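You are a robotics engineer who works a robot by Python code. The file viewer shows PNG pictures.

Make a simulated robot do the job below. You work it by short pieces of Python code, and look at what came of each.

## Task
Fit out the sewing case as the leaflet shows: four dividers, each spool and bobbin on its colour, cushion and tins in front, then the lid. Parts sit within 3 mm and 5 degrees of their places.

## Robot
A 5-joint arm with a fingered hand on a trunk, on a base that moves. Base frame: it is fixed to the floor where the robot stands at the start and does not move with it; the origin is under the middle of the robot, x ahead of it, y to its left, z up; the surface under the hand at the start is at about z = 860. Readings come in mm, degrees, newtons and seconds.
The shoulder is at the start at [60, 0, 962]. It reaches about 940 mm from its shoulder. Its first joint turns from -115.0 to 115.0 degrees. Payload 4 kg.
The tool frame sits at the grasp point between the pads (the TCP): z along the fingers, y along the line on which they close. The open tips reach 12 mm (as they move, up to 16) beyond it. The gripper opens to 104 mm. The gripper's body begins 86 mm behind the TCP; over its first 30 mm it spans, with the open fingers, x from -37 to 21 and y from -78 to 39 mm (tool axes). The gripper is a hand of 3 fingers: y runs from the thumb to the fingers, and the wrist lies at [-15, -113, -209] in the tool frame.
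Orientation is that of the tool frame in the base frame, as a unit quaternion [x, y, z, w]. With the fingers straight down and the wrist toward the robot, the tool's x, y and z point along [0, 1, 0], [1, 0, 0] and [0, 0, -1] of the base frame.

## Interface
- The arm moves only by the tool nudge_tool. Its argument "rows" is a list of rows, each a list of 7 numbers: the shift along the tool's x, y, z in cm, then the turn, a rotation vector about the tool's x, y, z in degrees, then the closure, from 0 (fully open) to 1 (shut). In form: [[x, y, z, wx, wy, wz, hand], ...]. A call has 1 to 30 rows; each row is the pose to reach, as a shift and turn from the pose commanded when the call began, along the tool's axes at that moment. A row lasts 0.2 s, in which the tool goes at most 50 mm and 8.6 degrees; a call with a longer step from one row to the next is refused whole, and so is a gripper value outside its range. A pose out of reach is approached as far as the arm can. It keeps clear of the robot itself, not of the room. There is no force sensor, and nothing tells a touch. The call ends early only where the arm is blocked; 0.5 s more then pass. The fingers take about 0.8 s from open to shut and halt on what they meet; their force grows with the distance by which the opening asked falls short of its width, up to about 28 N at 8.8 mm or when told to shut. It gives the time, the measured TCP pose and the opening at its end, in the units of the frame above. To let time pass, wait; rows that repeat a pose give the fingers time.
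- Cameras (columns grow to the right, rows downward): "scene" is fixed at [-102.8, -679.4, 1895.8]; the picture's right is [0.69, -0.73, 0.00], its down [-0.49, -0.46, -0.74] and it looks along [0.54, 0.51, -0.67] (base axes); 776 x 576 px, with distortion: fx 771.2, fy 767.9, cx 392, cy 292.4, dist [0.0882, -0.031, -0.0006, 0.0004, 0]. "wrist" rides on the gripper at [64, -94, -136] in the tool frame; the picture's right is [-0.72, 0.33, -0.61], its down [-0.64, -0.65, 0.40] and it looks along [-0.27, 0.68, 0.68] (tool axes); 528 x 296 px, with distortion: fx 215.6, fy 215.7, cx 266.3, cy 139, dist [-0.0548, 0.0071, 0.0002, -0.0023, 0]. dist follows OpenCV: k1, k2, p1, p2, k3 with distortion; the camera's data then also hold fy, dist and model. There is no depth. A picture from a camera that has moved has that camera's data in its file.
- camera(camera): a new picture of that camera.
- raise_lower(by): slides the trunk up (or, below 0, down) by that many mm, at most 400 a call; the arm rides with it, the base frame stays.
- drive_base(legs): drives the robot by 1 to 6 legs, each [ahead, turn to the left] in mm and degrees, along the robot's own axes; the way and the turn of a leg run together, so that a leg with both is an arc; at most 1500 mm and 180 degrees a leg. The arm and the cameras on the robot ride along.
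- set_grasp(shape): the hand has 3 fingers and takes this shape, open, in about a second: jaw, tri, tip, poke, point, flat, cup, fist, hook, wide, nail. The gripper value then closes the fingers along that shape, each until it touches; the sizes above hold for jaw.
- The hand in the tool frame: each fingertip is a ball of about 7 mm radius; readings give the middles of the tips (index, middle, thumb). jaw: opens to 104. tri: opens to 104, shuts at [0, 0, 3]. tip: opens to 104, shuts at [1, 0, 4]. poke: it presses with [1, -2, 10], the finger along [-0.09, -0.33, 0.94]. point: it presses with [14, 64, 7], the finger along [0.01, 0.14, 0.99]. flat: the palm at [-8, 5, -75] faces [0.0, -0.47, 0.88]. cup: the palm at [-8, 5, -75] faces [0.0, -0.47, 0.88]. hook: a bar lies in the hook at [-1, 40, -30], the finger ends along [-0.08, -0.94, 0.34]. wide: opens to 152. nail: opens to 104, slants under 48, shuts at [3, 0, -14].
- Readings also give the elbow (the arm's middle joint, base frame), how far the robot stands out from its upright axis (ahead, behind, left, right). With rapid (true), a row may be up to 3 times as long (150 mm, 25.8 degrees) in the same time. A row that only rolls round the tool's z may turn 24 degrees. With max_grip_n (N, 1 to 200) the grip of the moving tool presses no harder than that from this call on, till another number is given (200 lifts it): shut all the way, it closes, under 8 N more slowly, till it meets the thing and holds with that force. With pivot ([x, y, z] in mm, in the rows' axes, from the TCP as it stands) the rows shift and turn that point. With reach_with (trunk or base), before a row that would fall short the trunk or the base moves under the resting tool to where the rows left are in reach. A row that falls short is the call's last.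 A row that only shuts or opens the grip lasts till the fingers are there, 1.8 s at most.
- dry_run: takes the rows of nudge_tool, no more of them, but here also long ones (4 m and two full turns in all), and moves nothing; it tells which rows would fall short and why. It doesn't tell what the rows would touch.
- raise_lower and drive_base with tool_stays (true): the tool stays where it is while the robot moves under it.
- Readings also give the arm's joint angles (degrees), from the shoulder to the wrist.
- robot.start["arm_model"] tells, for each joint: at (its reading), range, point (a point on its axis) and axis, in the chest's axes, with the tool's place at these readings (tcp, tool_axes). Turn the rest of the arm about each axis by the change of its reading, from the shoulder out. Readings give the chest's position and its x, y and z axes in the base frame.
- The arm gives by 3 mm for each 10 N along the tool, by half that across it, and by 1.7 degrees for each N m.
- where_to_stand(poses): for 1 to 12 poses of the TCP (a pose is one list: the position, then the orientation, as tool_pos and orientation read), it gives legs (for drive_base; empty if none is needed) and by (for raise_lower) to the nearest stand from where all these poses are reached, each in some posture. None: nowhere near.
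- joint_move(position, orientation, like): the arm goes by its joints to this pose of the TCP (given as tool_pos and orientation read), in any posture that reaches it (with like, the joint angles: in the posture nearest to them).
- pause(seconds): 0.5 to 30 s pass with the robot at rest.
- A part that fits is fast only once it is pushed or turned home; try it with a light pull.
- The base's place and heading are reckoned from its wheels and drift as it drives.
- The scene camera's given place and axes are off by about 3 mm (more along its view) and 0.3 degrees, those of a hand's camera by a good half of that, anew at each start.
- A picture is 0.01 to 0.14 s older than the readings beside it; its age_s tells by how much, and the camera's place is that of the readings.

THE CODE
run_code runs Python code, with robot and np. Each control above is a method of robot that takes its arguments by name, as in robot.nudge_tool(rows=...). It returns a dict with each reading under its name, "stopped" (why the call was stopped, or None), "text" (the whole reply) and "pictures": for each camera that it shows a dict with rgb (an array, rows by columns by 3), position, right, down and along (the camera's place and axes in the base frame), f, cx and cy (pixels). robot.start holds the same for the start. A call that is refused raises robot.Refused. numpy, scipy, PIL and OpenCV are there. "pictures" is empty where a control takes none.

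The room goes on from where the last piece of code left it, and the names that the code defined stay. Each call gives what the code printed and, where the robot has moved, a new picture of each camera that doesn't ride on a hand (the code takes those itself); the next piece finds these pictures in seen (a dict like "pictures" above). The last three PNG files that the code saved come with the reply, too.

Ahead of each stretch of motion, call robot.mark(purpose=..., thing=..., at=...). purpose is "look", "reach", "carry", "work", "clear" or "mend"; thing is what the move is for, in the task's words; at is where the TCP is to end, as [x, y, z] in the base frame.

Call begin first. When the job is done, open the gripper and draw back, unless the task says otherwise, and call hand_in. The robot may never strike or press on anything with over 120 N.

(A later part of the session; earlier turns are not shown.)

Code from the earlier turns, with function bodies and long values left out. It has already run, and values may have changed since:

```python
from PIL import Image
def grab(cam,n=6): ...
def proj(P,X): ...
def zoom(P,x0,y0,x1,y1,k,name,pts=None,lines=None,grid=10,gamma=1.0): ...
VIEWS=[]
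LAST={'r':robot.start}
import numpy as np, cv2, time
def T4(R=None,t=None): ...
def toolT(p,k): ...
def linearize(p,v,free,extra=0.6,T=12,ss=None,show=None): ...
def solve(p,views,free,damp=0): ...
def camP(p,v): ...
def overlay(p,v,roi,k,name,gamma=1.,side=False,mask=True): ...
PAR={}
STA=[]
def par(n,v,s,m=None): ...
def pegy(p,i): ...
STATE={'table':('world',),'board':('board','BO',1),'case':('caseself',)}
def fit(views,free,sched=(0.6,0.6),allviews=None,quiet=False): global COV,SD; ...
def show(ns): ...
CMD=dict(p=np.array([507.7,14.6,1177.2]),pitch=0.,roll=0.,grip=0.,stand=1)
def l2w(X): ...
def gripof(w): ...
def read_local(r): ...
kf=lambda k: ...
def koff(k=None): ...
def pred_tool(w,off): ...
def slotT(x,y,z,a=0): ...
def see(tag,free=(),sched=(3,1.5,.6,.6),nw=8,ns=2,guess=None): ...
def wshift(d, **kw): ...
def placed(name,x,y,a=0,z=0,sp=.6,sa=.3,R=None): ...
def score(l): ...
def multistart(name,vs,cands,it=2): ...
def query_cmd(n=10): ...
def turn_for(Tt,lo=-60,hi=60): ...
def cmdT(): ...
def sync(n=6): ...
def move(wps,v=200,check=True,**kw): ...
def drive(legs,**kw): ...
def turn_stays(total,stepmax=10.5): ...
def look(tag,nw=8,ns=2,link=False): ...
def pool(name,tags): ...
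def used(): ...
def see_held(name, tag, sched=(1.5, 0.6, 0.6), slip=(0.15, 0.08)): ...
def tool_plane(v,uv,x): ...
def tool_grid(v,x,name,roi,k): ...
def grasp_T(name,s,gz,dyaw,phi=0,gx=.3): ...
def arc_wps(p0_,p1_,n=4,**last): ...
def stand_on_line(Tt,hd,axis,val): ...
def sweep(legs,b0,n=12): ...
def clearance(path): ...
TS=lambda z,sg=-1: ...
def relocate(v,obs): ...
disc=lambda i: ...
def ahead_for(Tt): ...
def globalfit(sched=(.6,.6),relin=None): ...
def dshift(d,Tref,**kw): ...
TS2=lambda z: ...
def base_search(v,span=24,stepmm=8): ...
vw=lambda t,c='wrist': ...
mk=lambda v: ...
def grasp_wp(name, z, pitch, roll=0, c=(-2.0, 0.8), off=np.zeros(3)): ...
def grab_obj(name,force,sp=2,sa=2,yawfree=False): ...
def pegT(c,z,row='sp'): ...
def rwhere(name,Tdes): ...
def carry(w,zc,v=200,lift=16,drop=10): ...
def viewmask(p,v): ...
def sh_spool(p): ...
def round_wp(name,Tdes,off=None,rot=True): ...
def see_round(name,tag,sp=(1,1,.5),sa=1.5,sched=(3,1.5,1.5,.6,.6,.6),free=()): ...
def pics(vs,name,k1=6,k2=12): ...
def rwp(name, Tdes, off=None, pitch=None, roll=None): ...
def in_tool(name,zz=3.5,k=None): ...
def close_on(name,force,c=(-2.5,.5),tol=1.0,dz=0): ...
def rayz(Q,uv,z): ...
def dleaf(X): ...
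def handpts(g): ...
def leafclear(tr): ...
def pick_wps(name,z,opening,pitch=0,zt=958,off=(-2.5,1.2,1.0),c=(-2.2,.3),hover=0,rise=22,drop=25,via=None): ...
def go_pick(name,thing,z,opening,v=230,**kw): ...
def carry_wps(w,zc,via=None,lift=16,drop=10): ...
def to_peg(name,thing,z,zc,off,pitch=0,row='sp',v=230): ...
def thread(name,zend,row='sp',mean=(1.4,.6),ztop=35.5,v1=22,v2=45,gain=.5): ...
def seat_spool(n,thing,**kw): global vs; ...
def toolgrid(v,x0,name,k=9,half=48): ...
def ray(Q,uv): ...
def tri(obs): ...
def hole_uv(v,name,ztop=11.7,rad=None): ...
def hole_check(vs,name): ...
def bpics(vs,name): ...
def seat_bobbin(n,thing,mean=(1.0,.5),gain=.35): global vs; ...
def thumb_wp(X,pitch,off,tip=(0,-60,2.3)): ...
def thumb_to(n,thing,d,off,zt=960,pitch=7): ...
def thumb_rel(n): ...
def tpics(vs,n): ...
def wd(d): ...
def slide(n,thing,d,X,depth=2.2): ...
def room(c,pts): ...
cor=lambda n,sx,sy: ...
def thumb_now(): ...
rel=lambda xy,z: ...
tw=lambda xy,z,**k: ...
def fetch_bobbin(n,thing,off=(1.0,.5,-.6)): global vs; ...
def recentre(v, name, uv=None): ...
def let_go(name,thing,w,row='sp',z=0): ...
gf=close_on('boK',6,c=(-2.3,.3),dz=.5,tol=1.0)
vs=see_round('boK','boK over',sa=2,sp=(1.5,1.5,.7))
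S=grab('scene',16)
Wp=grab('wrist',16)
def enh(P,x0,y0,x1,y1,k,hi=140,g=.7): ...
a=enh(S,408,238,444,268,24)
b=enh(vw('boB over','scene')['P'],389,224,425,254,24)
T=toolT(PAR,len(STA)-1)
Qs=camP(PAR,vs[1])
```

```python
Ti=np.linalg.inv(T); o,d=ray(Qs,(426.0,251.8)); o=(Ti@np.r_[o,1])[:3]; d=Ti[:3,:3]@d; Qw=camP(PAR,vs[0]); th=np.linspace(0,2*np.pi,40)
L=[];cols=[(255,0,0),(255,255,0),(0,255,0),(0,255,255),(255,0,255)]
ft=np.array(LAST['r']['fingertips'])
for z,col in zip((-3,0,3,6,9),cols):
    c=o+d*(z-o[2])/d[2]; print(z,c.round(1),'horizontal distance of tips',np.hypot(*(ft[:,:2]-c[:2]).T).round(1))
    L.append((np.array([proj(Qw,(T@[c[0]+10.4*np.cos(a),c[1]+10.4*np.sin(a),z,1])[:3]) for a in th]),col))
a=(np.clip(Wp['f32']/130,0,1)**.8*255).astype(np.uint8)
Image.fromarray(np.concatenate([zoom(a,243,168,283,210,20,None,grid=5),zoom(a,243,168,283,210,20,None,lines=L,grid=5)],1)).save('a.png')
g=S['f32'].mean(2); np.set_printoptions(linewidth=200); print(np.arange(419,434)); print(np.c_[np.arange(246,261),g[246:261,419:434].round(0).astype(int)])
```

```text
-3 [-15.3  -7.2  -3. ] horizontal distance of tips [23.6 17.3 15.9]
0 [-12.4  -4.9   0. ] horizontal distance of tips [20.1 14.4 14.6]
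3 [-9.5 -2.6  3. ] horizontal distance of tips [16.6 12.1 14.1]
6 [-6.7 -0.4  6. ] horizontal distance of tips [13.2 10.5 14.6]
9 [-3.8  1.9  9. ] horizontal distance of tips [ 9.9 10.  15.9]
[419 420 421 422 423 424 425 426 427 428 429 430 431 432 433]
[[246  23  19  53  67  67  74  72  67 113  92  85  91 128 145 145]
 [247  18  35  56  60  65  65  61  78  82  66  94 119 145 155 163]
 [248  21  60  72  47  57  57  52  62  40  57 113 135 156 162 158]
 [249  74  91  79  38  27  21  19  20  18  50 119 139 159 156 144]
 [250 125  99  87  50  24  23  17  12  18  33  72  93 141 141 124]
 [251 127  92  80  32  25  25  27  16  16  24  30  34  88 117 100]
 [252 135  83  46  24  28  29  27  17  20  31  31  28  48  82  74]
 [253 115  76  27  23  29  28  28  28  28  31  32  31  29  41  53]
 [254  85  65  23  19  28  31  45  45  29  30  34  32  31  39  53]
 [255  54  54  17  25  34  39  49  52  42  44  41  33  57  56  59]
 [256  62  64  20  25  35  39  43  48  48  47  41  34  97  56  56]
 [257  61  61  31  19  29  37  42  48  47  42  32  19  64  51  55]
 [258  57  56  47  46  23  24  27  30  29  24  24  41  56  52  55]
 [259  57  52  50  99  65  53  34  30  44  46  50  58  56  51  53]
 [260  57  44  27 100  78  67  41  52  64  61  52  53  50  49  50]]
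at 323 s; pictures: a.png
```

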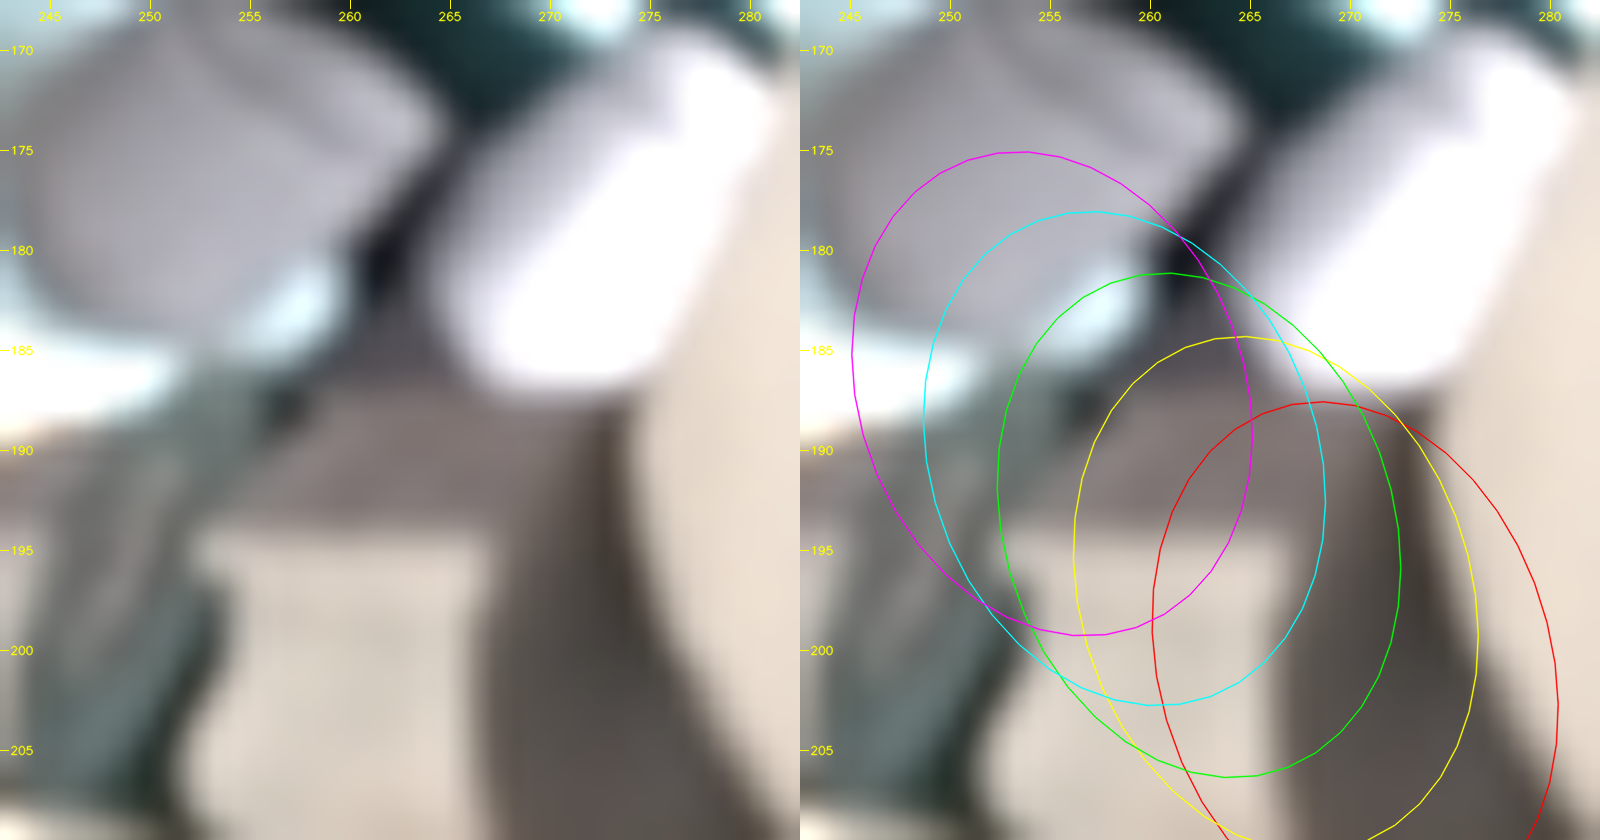

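```python
import vis
_vmask0=viewmask
def viewmask(p,v):
    if 'mask' in v: return v['mask']
    return _vmask0(p,v)
print(linearize.__globals__ is globals(), overlay.__globals__ is globals())
def polymask(shape,polys,inv=False):
    m=np.zeros(shape,np.uint8)
    for q in polys: cv2.fillPoly(m,[np.round(np.array(q,float)*16).astype(np.int32)],1,shift=4)
    return (m==0) if inv else (m>0)
def sethand(name,c,pre):
    # upright in the tool's axes, top centre at c
    N=T4(np.array([[0,1,0],[1,0,0],[0,0,-1.]]),np.array(c)+[0,0,11.7])
    for i,s in enumerate((1.5,1.5,.8,6,6,.01)): par(pre+str(i),0,s)
    STATE[name]=('held',pre,N); return {pre+str(i) for i in range(6)}
gf=sethand('boK',(-11.9,-4.5,.5),'gboKs_')
for v in vs: v['state']=dict(v['state']); v['state']['boK']=STATE['boK']
vs[1]['P']=S; vs[0]['P']=Wp
E=rwhere('boK',pegT('K',0,'bo'))
a=overlay(PAR,vs[1],(410,238,442,268),22,None,gamma=.55,side=True,mask=False); Image.fromarray(a).save('a.png')
a=overlay(PAR,vs[0],(235,168,285,210),14,None,gamma=.6,side=True,mask=False); Image.fromarray(a).save('b.png')
```

```text
True True
boK bottom centre [ -3.59 -11.16  47.44] axis lean x,y deg [-0.14 -0.14]
Traceback (most recent call last):
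  File "code154", line 20, in <module>
    a=overlay(PAR,vs[1],(410,238,442,268),22,None,gamma=.55,side=True,mask=False); Image.fromarray(a).save('a.png')
TypeError: list indices must be integers or slices, not tuple
at 323 s; pictures: none, as the robot has not moved
```

```python
def viewmask(p,v):
    if 'cmask' in v: return v['cmask']
    return _vmask0(p,v)
a=overlay(PAR,vs[1],(410,238,442,268),23,None,gamma=.55,side=True,mask=False); Image.fromarray(a).save('a.png')
a=overlay(PAR,vs[0],(235,168,285,210),15,None,gamma=.6,side=True,mask=False); Image.fromarray(a).save('b.png')
```

```text
at 323 s; pictures: a.png, b.png
```

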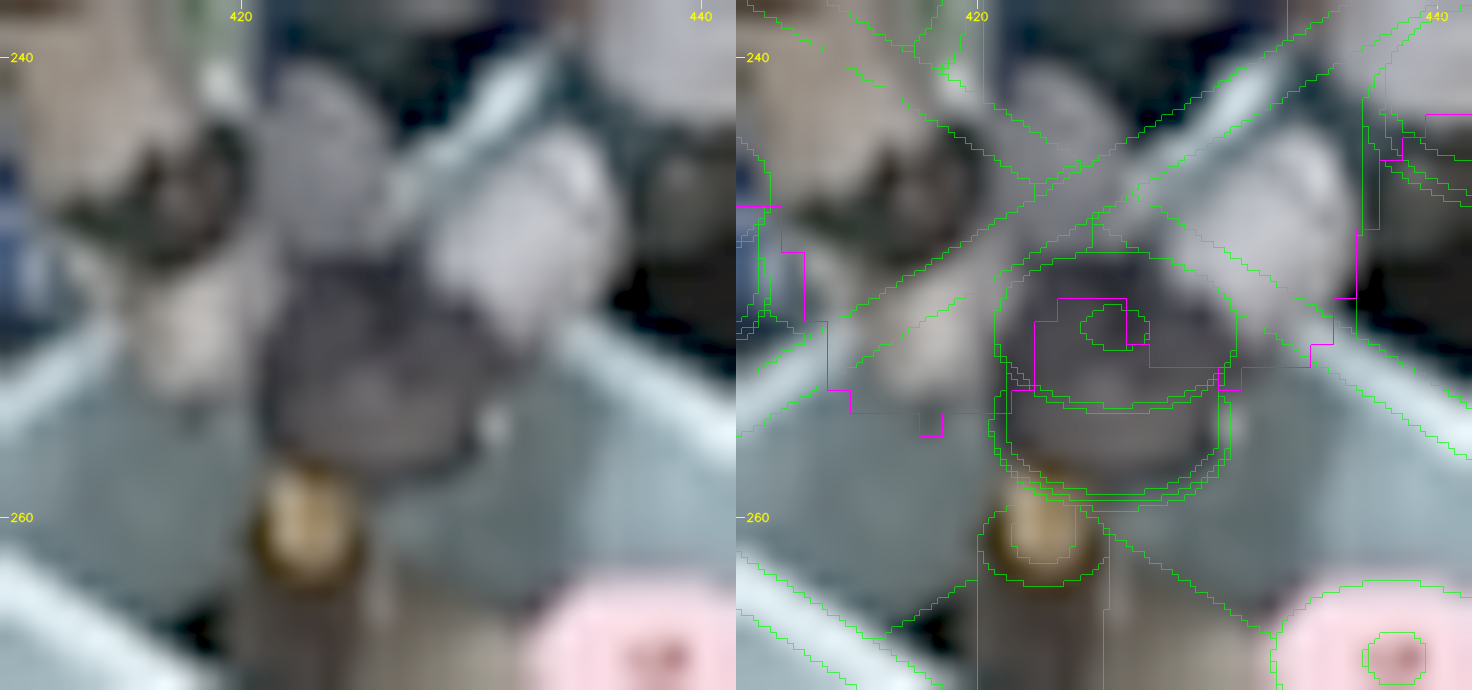

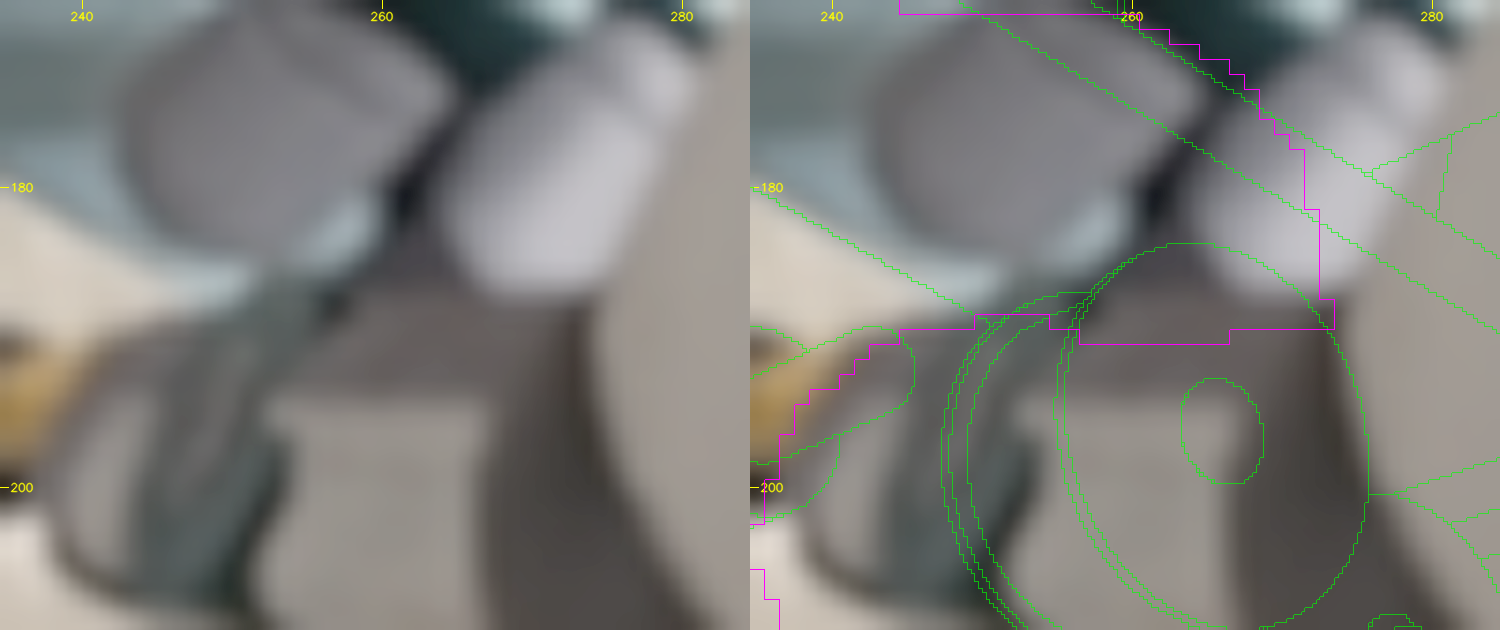

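```python
m=_vmask0(PAR,vs[1]).copy(); free=polymask(m.shape,[[(421.6,247.3),(427.5,247.3),(428,250.8),(431,252.6),(433.5,254),(434,262),(417,262),(419.5,256),(421.6,253)]]); m[free]=False; vs[1]['cmask']=m
vs[0]['cmask']=polymask((296,528),[[(528,128),(488,140),(470,122),(400,102),(370,96),(340,88),(325,90),(315,102),(297,113),(280,121),(272,132),(262,140),(254,154),(250,166),(241,173),(242,182),(248,186),(253,184.5),(258,179),(263.5,178),(264,183),(266,187.3),(257,187.6),(255,185.6),(250,187),(243,189),(236,198),(238,211),(256,216),(268,218),(275,227),(290,230),(305,223),(354,201),(370,232),(400,262),(428,285),(434,296),(528,296)]])
gf=sethand('boK',(-10.4,-3.3,.5),'gboKs_')
for v in vs: v['state']['boK']=STATE['boK']
for it in range(4):
    for v in vs: linearize(PAR,v,gf|kf(vs[0]['k']),extra=.3,T=8)
    d,sd,cv=solve(PAR,VIEWS,gf|kf(vs[0]['k']))
print({n:(round(PAR[n],2),round(sd[n],2)) for n in sorted(gf)}); E=rwhere('boK',pegT('K',0,'bo')); in_tool('boK',0.5); print(koff().round(2))
a=overlay(PAR,vs[1],(410,238,442,268),23,None,gamma=.55,side=True,mask=False); Image.fromarray(a).save('a.png')
a=overlay(PAR,vs[0],(235,168,285,210),15,None,gamma=.6,side=True,mask=False); Image.fromarray(a).save('b.png')
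```

```text
{'gboKs_0': (np.float64(-0.25), np.float64(0.83)), 'gboKs_1': (np.float64(-0.68), np.float64(0.99)), 'gboKs_2': (np.float64(-0.01), np.float64(0.67)), 'gboKs_3': (np.float64(0.64), np.float64(4.51)), 'gboKs_4': (np.float64(-0.03), np.float64(4.78)), 'gboKs_5': (np.float64(-0.0), np.float64(0.01))}
boK bottom centre [ -2.54 -10.48  47.43] axis lean x,y deg [-0.25 -0.77]
boK axis at tips (tool x,y) [-11.21  -3.55] height of tips on it 11.7 dir [-0.64 -0.03]
[ 0.71 -1.03  0.76  0.14 -0.12 -0.03]
at 323 s; pictures: a.png, b.png
```

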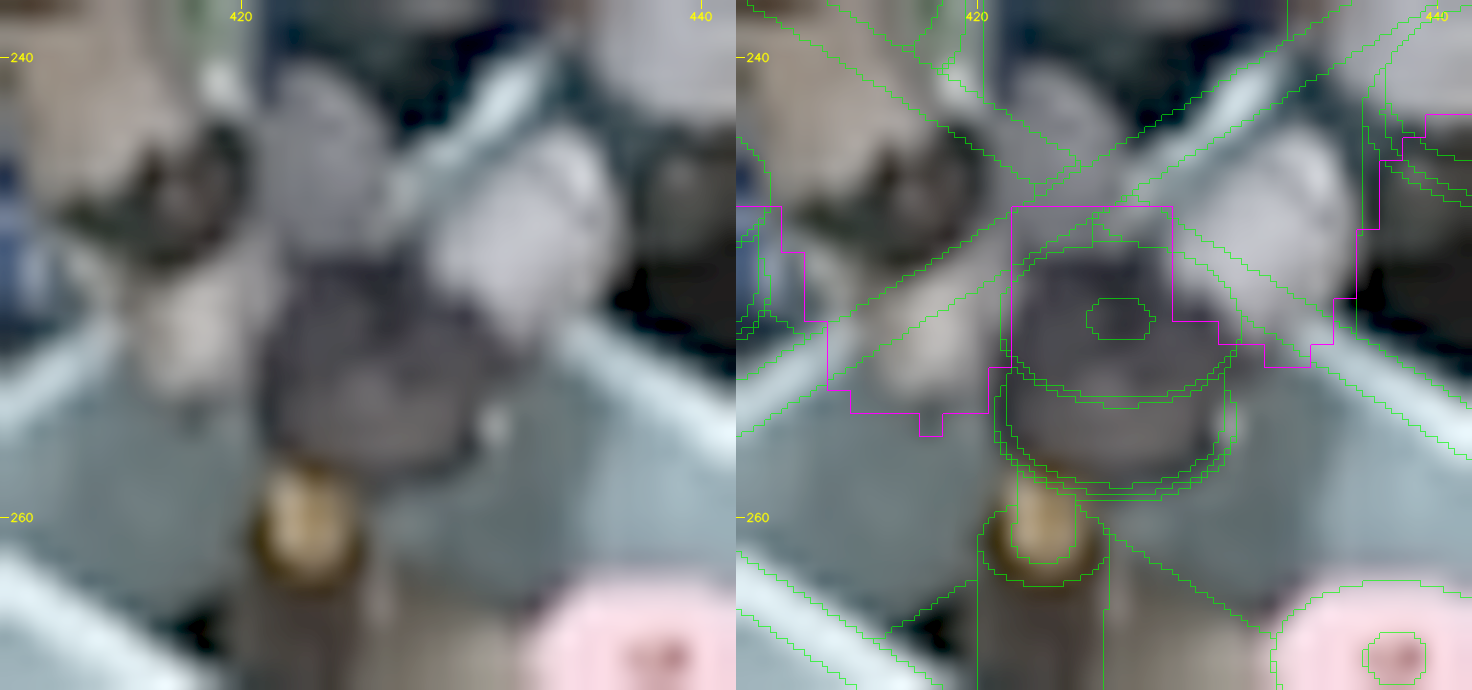

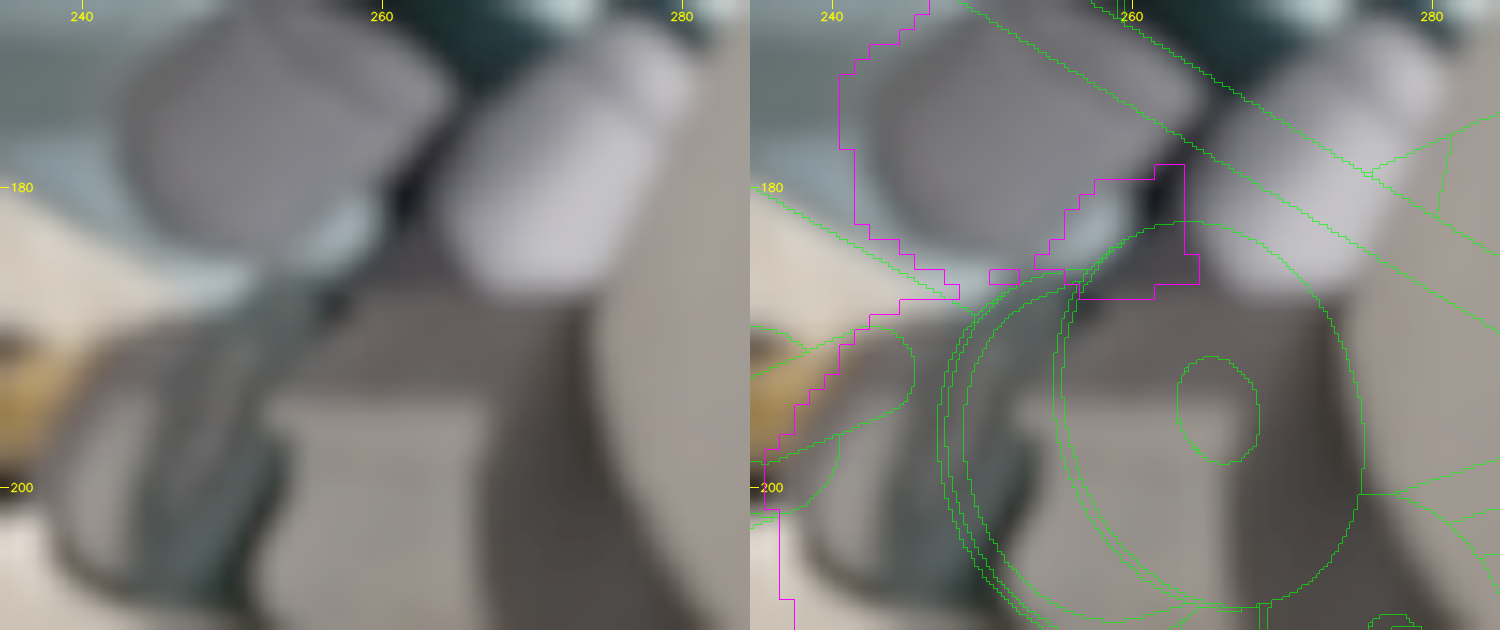

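```python
robot.mark(purpose='mend',thing='black bobbin',at=[float(a) for a in l2w(CMD['p']+[2,10,-20]).round(0)])
CM0=vs[0]['cmask']; vs_old=vs
move([wshift([2.3,9.6,-3.2])],v=25); print(LAST['r']['fingertips'])
S2=grab('scene',12); W2=grab('wrist',8)
u0=proj(Qs,(T@[-11.2,-3.5,.5,1])[:3]); T2=pred_tool(CMD,koff()); u1=proj(Qs,(T2@[-11.2,-3.5,.5,1])[:3]); print(u0,u1)
a=enh(S,408,238,444,268,22); b=enh(S2,408,238,444,268,22)
Image.fromarray(np.concatenate([a,b],1)).save('a.png')
Image.fromarray(np.concatenate([enh(Wp,230,160,290,215,13,hi=170),enh(W2,230,160,290,215,13,hi=170)],1)).save('b.png')
```

```text
t 324.3  read-cmd [-2.9 -2.2  0.3] [ 0.01 -0.01 -0.07] fk-cmd [-1.3 -0.6  0.7] w 4.2 chz 1069.3 qc [ 5.33 50.41 65.74 26.86  0.  ] dq [ 0.07 -0.31  0.46 -0.16  0.2 ]
[[6.0, 3.1, 2.4], [-10.4, 9.4, 3.3], [-0.8, -13.7, 2.5]]
[426.19235548 251.41826911] [423.58561562 249.94629704]
at 324 s; pictures: scene, a.png, b.png
```

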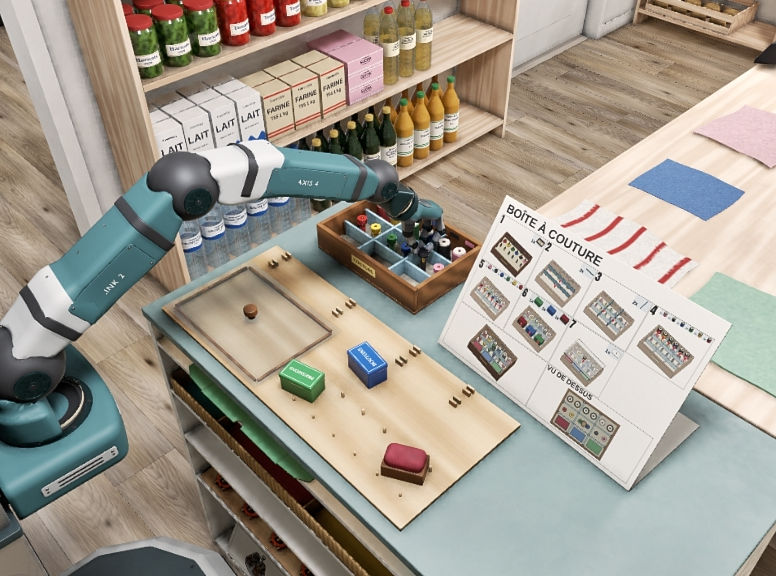

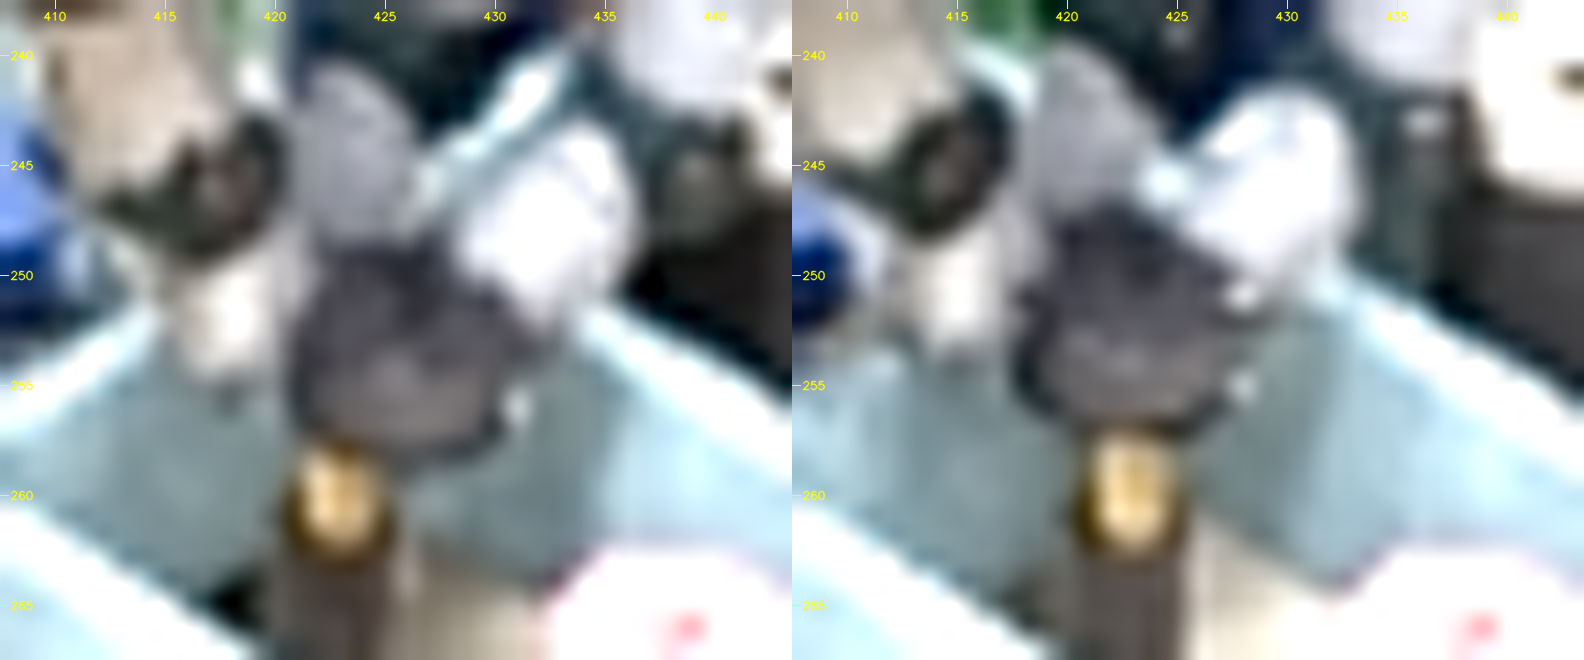

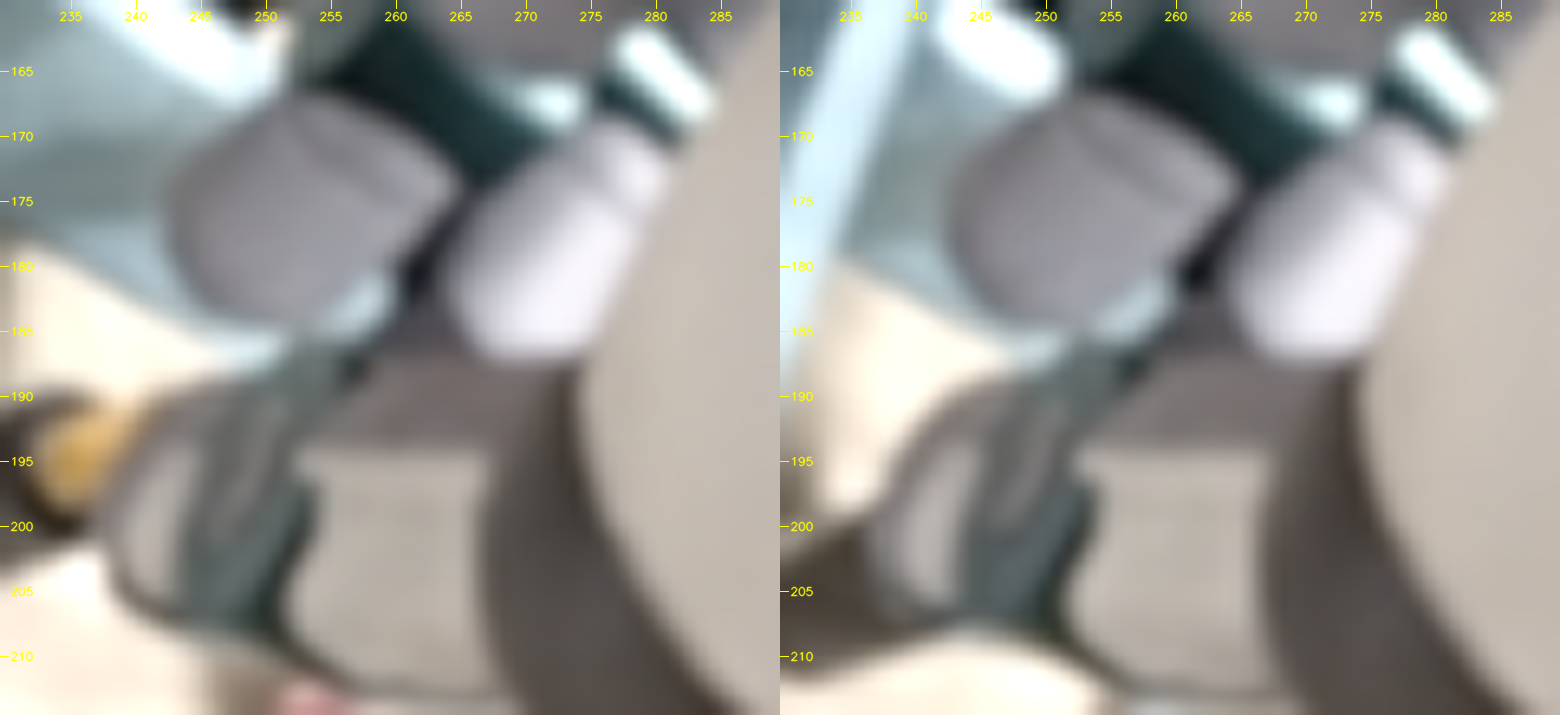

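```python
def see_K(tag,gf):
    v2=look(tag,8,12); k=v2[0]['k']; r=LAST['r']; x,pf,Rq,Rf=read_local(r); Tc=cmdT(); ko=koff(k-1)
    for i in range(6): par('k%d_%d'%(k,i),ko[i],1.0 if i<3 else .15)
    v2[0]['cmask']=CM0
    u=proj(camP(PAR,v2[1]),(toolT(PAR,k)@[-11.2,-3.5,.5,1])[:3])-[426.2,251.4]
    m=_vmask0(PAR,v2[1]).copy(); m[polymask(m.shape,[np.array([(421.6,247.3),(427.5,247.3),(428,250.8),(431,252.6),(433.5,254),(434,262),(417,262),(419.5,256),(421.6,253)])+u])]=False; v2[1]['cmask']=m
    fit(v2,kf(k),(3,1.5,.6),quiet=True); fr=gf|kf(k)|kf(vs_old[0]['k'])
    for it in range(3):
        for v in v2: linearize(PAR,v,fr,extra=.3,T=8)
        d,sd,cv=solve(PAR,VIEWS,fr)
    print('koff',koff().round(2),[round(float(PAR[n]),2) for n in sorted(gf)],[round(float(sd[n]),2) for n in sorted(gf)]); E=rwhere('boK',pegT('K',0,'bo')); in_tool('boK',.5)
    u=(u+[426,251]).round().astype(int)
    Image.fromarray(overlay(PAR,v2[1],(u[0]-16,u[1]-13,u[0]+16,u[1]+17),23,None,gamma=.55,side=True,mask=False)).save('a.png')
    Image.fromarray(overlay(PAR,v2[0],(225,160,290,215),11,None,gamma=.6,side=True,mask=False)).save('b.png')
    return v2
vs=see_K('boK over2',gf)
```

```text
koff [ 0.05 -0.46  0.48  0.23 -0.04 -0.2 ] [-0.28, -0.29, 0.36, 1.48, -0.5, 0.0] [0.92, 0.91, 0.62, 4.05, 4.91, 0.01]
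boK bottom centre [-0.76  0.07 44.32] axis lean x,y deg [-0.73 -1.63]
boK axis at tips (tool x,y) [-10.98  -3.68] height of tips on it 11.3 dir [-1.48 -0.5 ]
at 324 s; pictures: a.png, b.png
```

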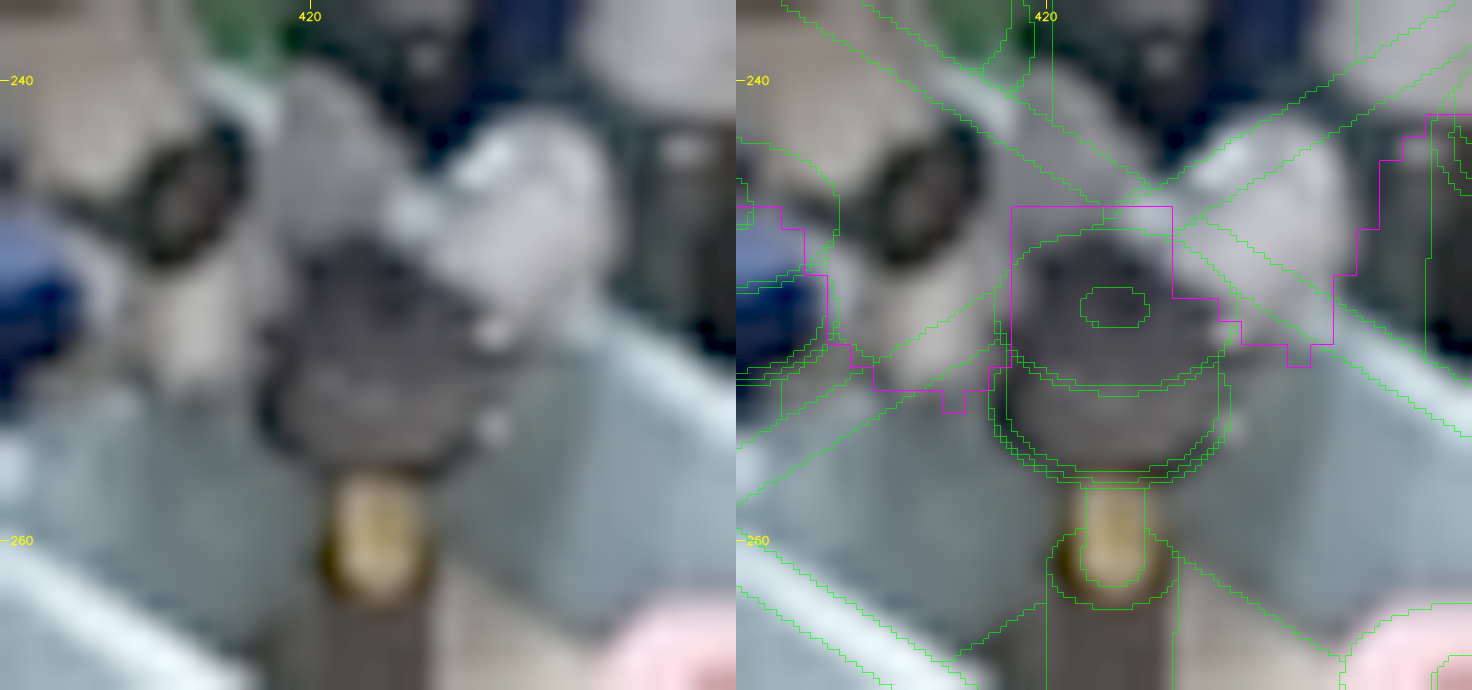

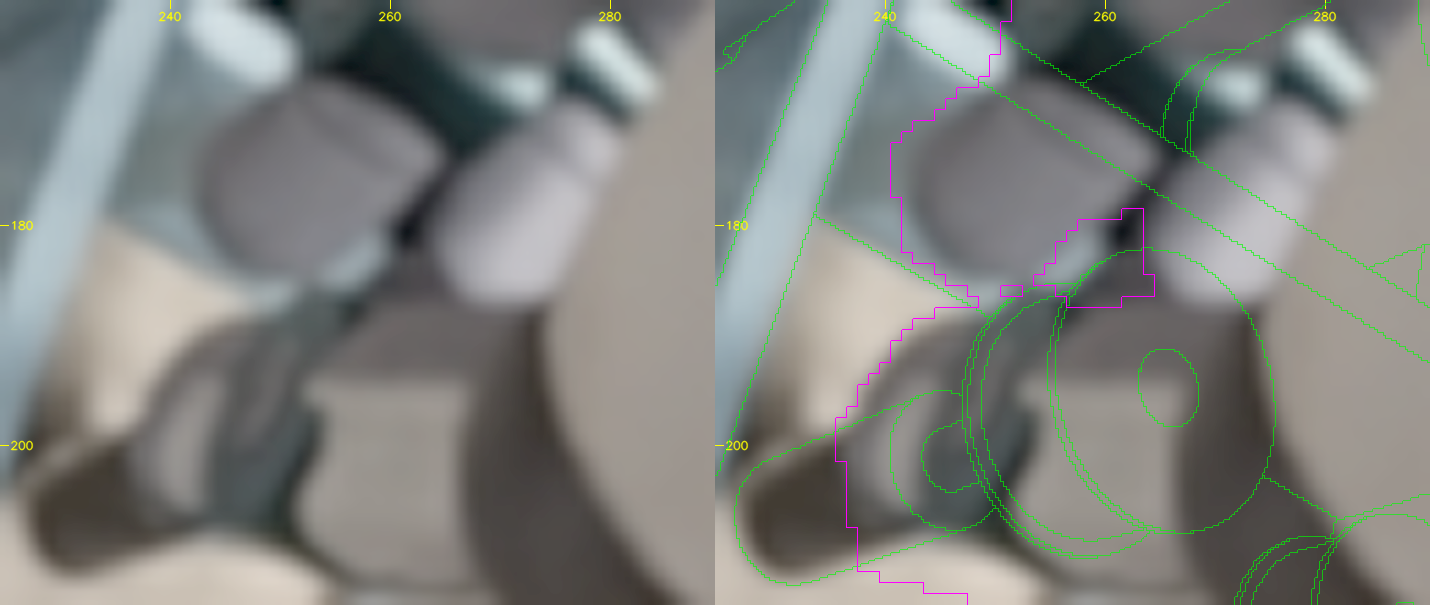

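```python
move([wshift([.6,-.3,-1.6],blend=1,v=10),wshift([.6,-.3,-7.6],v=12)]); print(LAST['r']['fingertips'])
vs=see_K('boK in',set()) if False else None
S3=grab('scene',12); W3=grab('wrist',8)
Image.fromarray(np.concatenate([enh(S2,408,238,444,268,22),enh(S3,408,241,444,271,22)],1)).save('a.png')
Image.fromarray(np.concatenate([enh(W2,230,160,290,215,13,hi=170),enh(W3,230,160,290,215,13,hi=170)],1)).save('b.png')
```

```text
t 325.5  read-cmd [-1.6  0.2  0.2] [ 0.   -0.01 -0.05] fk-cmd [-1.   0.9 -0.3] w 5.3 chz 1069.3 qc [ 5.34 51.09 65.78 26.14  0.  ] dq [-0.04 -0.19  0.42 -0.24  0.2 ]
[[6.0, 3.1, 2.4], [-10.4, 9.4, 3.3], [-0.8, -13.7, 2.5]]
at 326 s; pictures: scene, a.png, b.png
```

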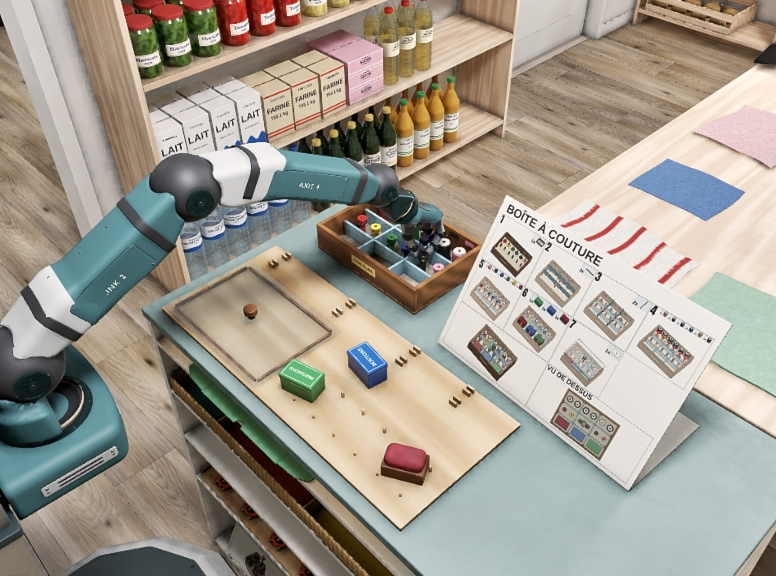

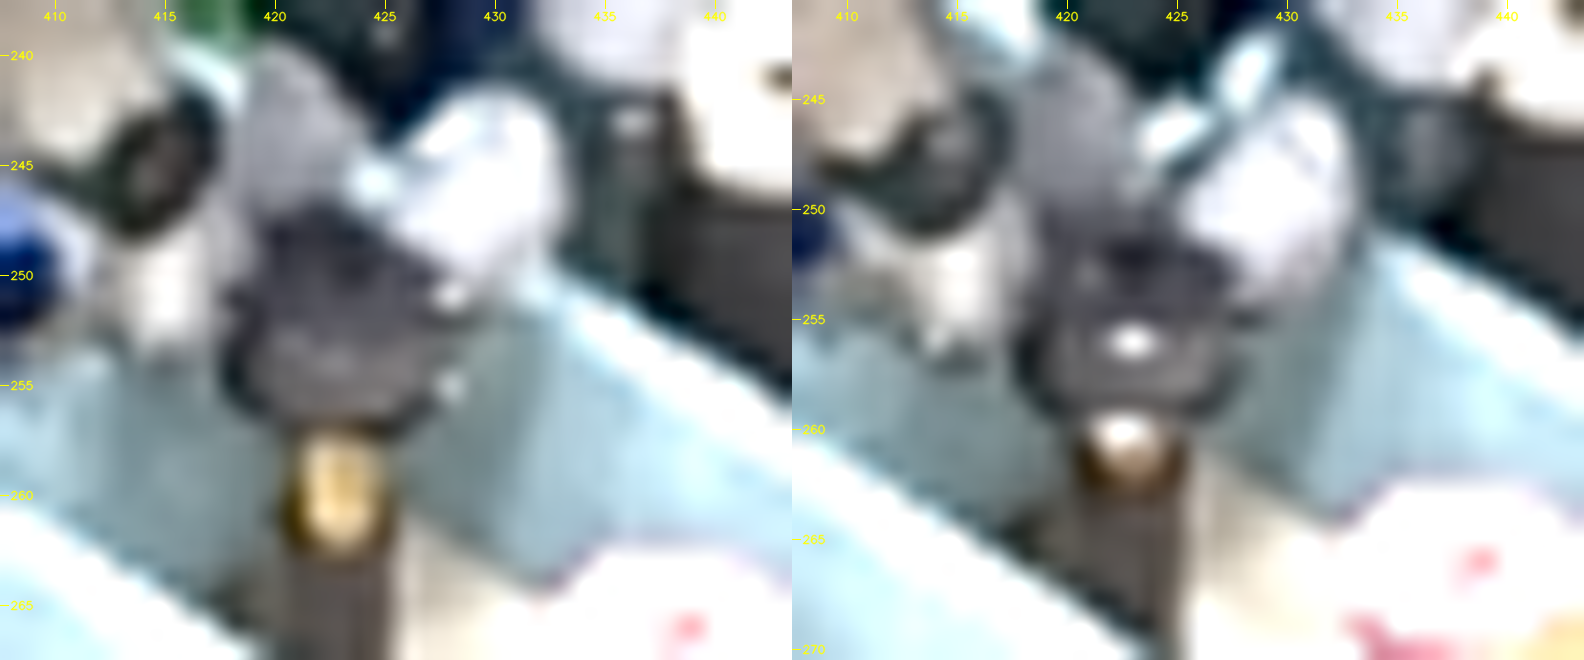

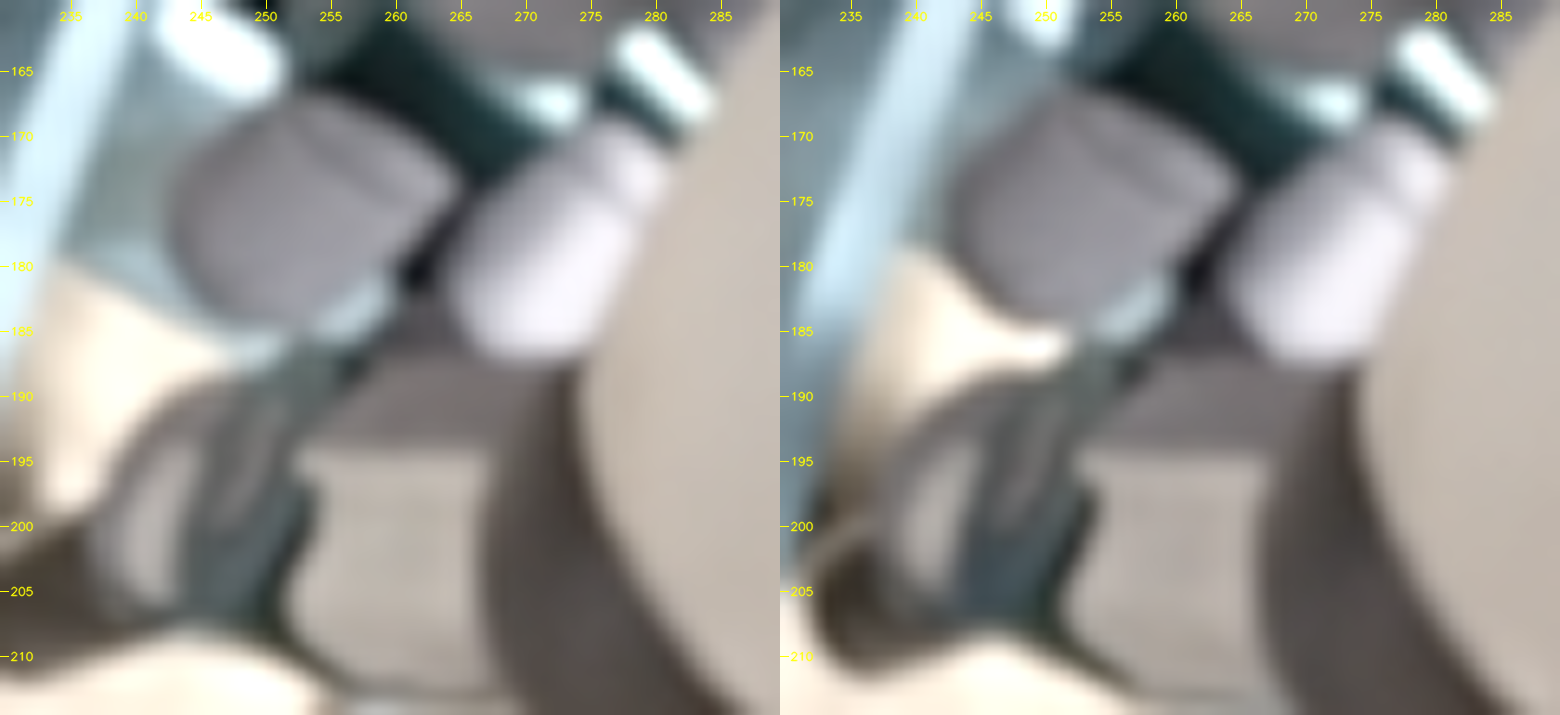

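```python
move([wshift([0,-.2,-5.2])],v=25)
robot.mark(purpose='clear',thing='black bobbin',at=[float(a) for a in l2w(CMD['p']+[0,0,30]).round(0)])
move([dict(p=CMD['p']+cmdT()[:3,:3]@[0,-1,0],grip=gripof(22.5))],v=30)
gf=placed('boK',PAR['bx'],pegy(PAR,4),z=26.1,sp=1,sa=1)
vs=see('boK home',gf,(3,1.5,.6,.6)); show(sorted(gf)); print('score %.2f'%score(vs[0]['lin'])); in_tool('boK'); print(LAST['r']['fingertips']); bpics(vs,'boK')
```

```text
t 326.2  read-cmd [-1.7 -0.6  0.7] [ 0.   -0.01 -0.04] fk-cmd [-1.5 -0.2 -0.1] w 5.3 chz 1069.3 qc [ 5.36 51.48 65.94 25.58 -0.  ] dq [ 0.04 -0.28  0.56 -0.28  0.2 ]
t 327.7  read-cmd [-2.9 -0.6  0.1] [-0.   -0.   -0.04] fk-cmd [-1.9 -0.1  0.3] w 21.4 chz 1069.3 qc [ 5.36 51.29 66.3  25.41 -0.  ] dq [ 0.04 -0.39  0.7  -0.31  0.2 ]
tiles 388 med shift 0.34 koff [-0.42 -0.21 -0.2   0.18 -0.08 -0.21] reading [-1.94 -0.48  0.27  0.17 -0.04 -0.19]
pboK_0 -0.03(0.40), pboK_1 -0.28(0.38), pboK_2 0.57(0.55), pboK_3 -0.14(0.95), pboK_4 0.36(0.96), pboK_5 0.01(1.00)
score 2.70
boK axis at tips (tool x,y) [-10.64  -1.89] height of tips on it 12.5 dir [0.38 0.39]
[[6.0, 17.8, 3.9], [-11.4, 18.3, 4.2], [-0.9, -18.4, 3.3]]
at 328 s; pictures: scene, a.png
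```

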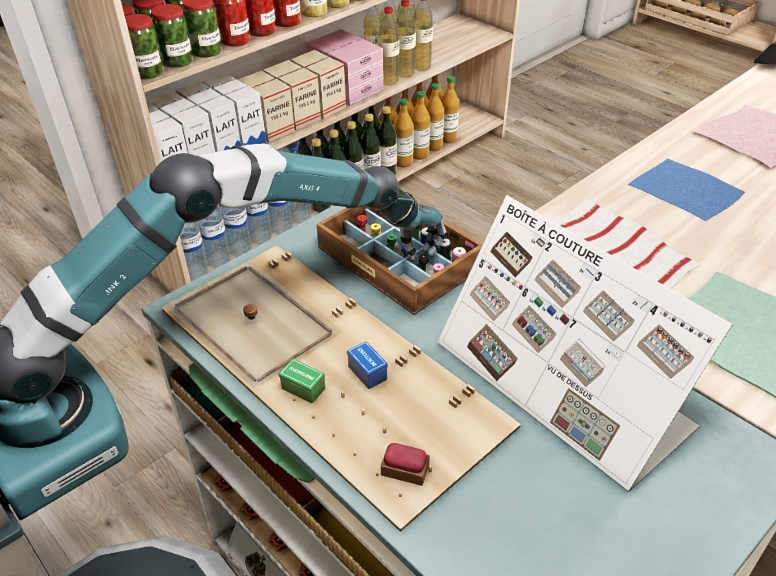

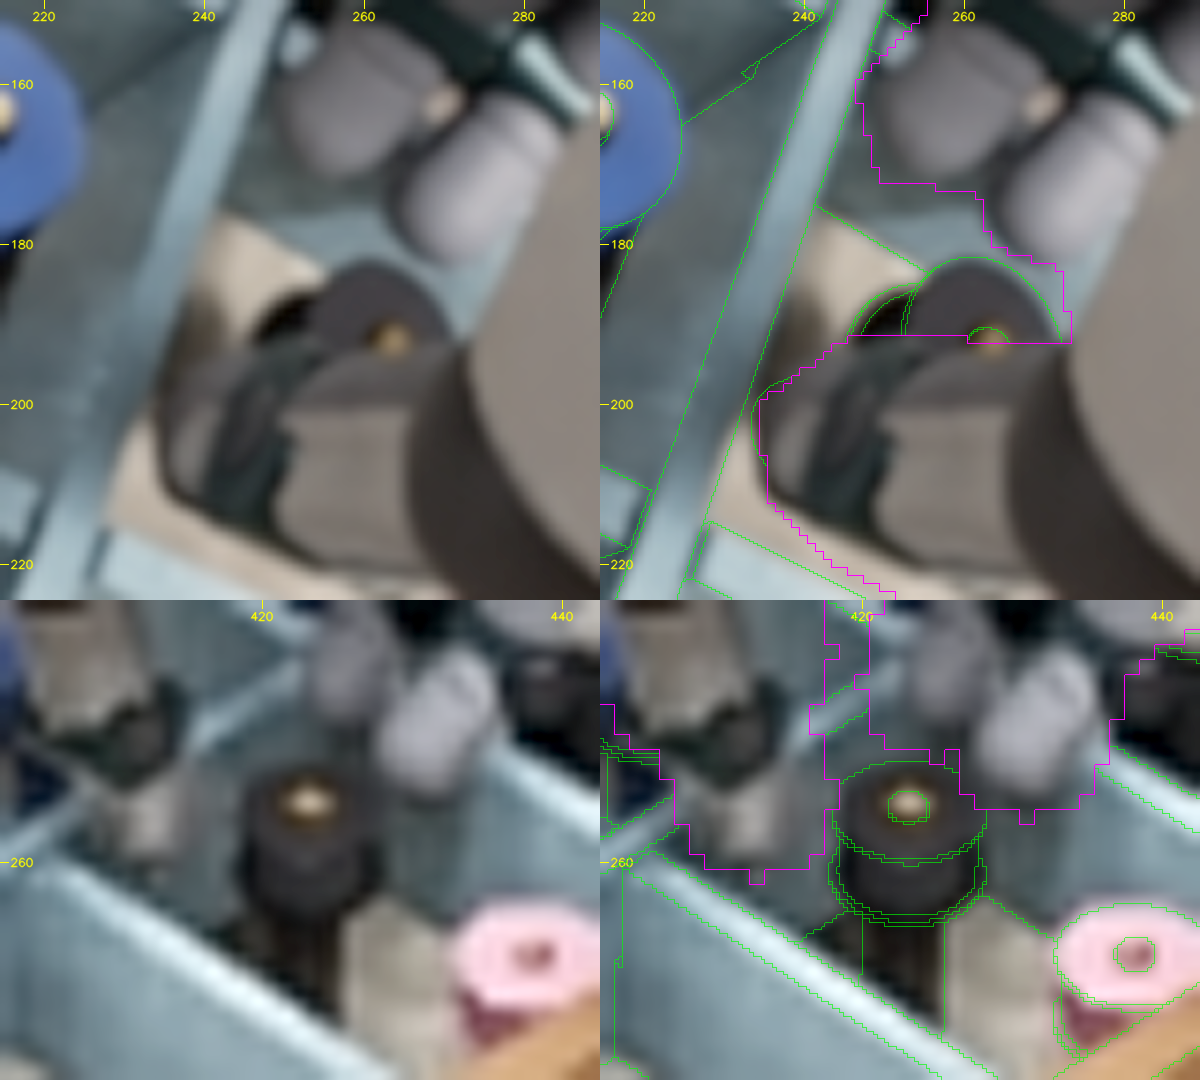

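```python
best=[]
for v in VIEWS:
    if v['cam']!='wrist': continue
    Q=camP(PAR,v)
    for nm,X in(('front',slotT(-61.6,0,0)[:3,3]),('frontL',slotT(-61.6,91,0)[:3,3]),('CU',np.array([PAR['CUx'],PAR['CUy'],890])),('leaf',rayz(Qs,(585,425),920))):
        d=X-Q['position']
        if d@Q['along']>30:
            u=proj(Q,X)
            if 25<u[0]<503 and 25<u[1]<271 and not viewmask(PAR,v)[int(u[1]),int(u[0])]: best.append((nm,round(float(np.linalg.norm(d))),v['tag'],u.round()))
for nm in('front','frontL','CU','leaf'): print(sorted([b for b in best if b[0]==nm],key=lambda b:b[1])[:5])
zoom(S,530,375,640,475,12,'a.png',grid=0)
zoom(S,310,180,490,315,8,'b.png',grid=0,gamma=.8)
zoom(S,372,432,442,492,16,'c.png',grid=10,gamma=.8);
```

```text
[('front', 179, 'L1 home', array([222., 222.])), ('front', 180, 'boP on', array([ 46., 219.])), ('front', 180, 'boP home', array([ 47., 218.])), ('front', 182, 'boK home', array([127., 241.])), ('front', 185, 'boB on', array([178., 256.]))]
[('frontL', 139, 'L2 home', array([ 35., 226.])), ('frontL', 148, 'L2 slot3', array([ 35., 225.])), ('frontL', 150, 'L2 left', array([ 32., 231.])), ('frontL', 156, 'L2 slot2', array([ 31., 227.])), ('frontL', 161, 'L1 home', array([134., 130.]))]
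[('CU', 272, 'spG grip', array([332., 216.])), ('CU', 273, 'spG at', array([331., 217.])), ('CU', 286, 'boK pushed', array([366., 238.]))]
[('leaf', 308, 'spY at', array([322.,  92.])), ('leaf', 308, 'spY grip', array([321.,  92.])), ('leaf', 330, 'spB at', array([302.,  54.])), ('leaf', 331, 'spB grip', array([302.,  54.])), ('leaf', 413, 'boG at', array([373.,  89.]))]
at 328 s; pictures: a.png, b.png, c.png
```

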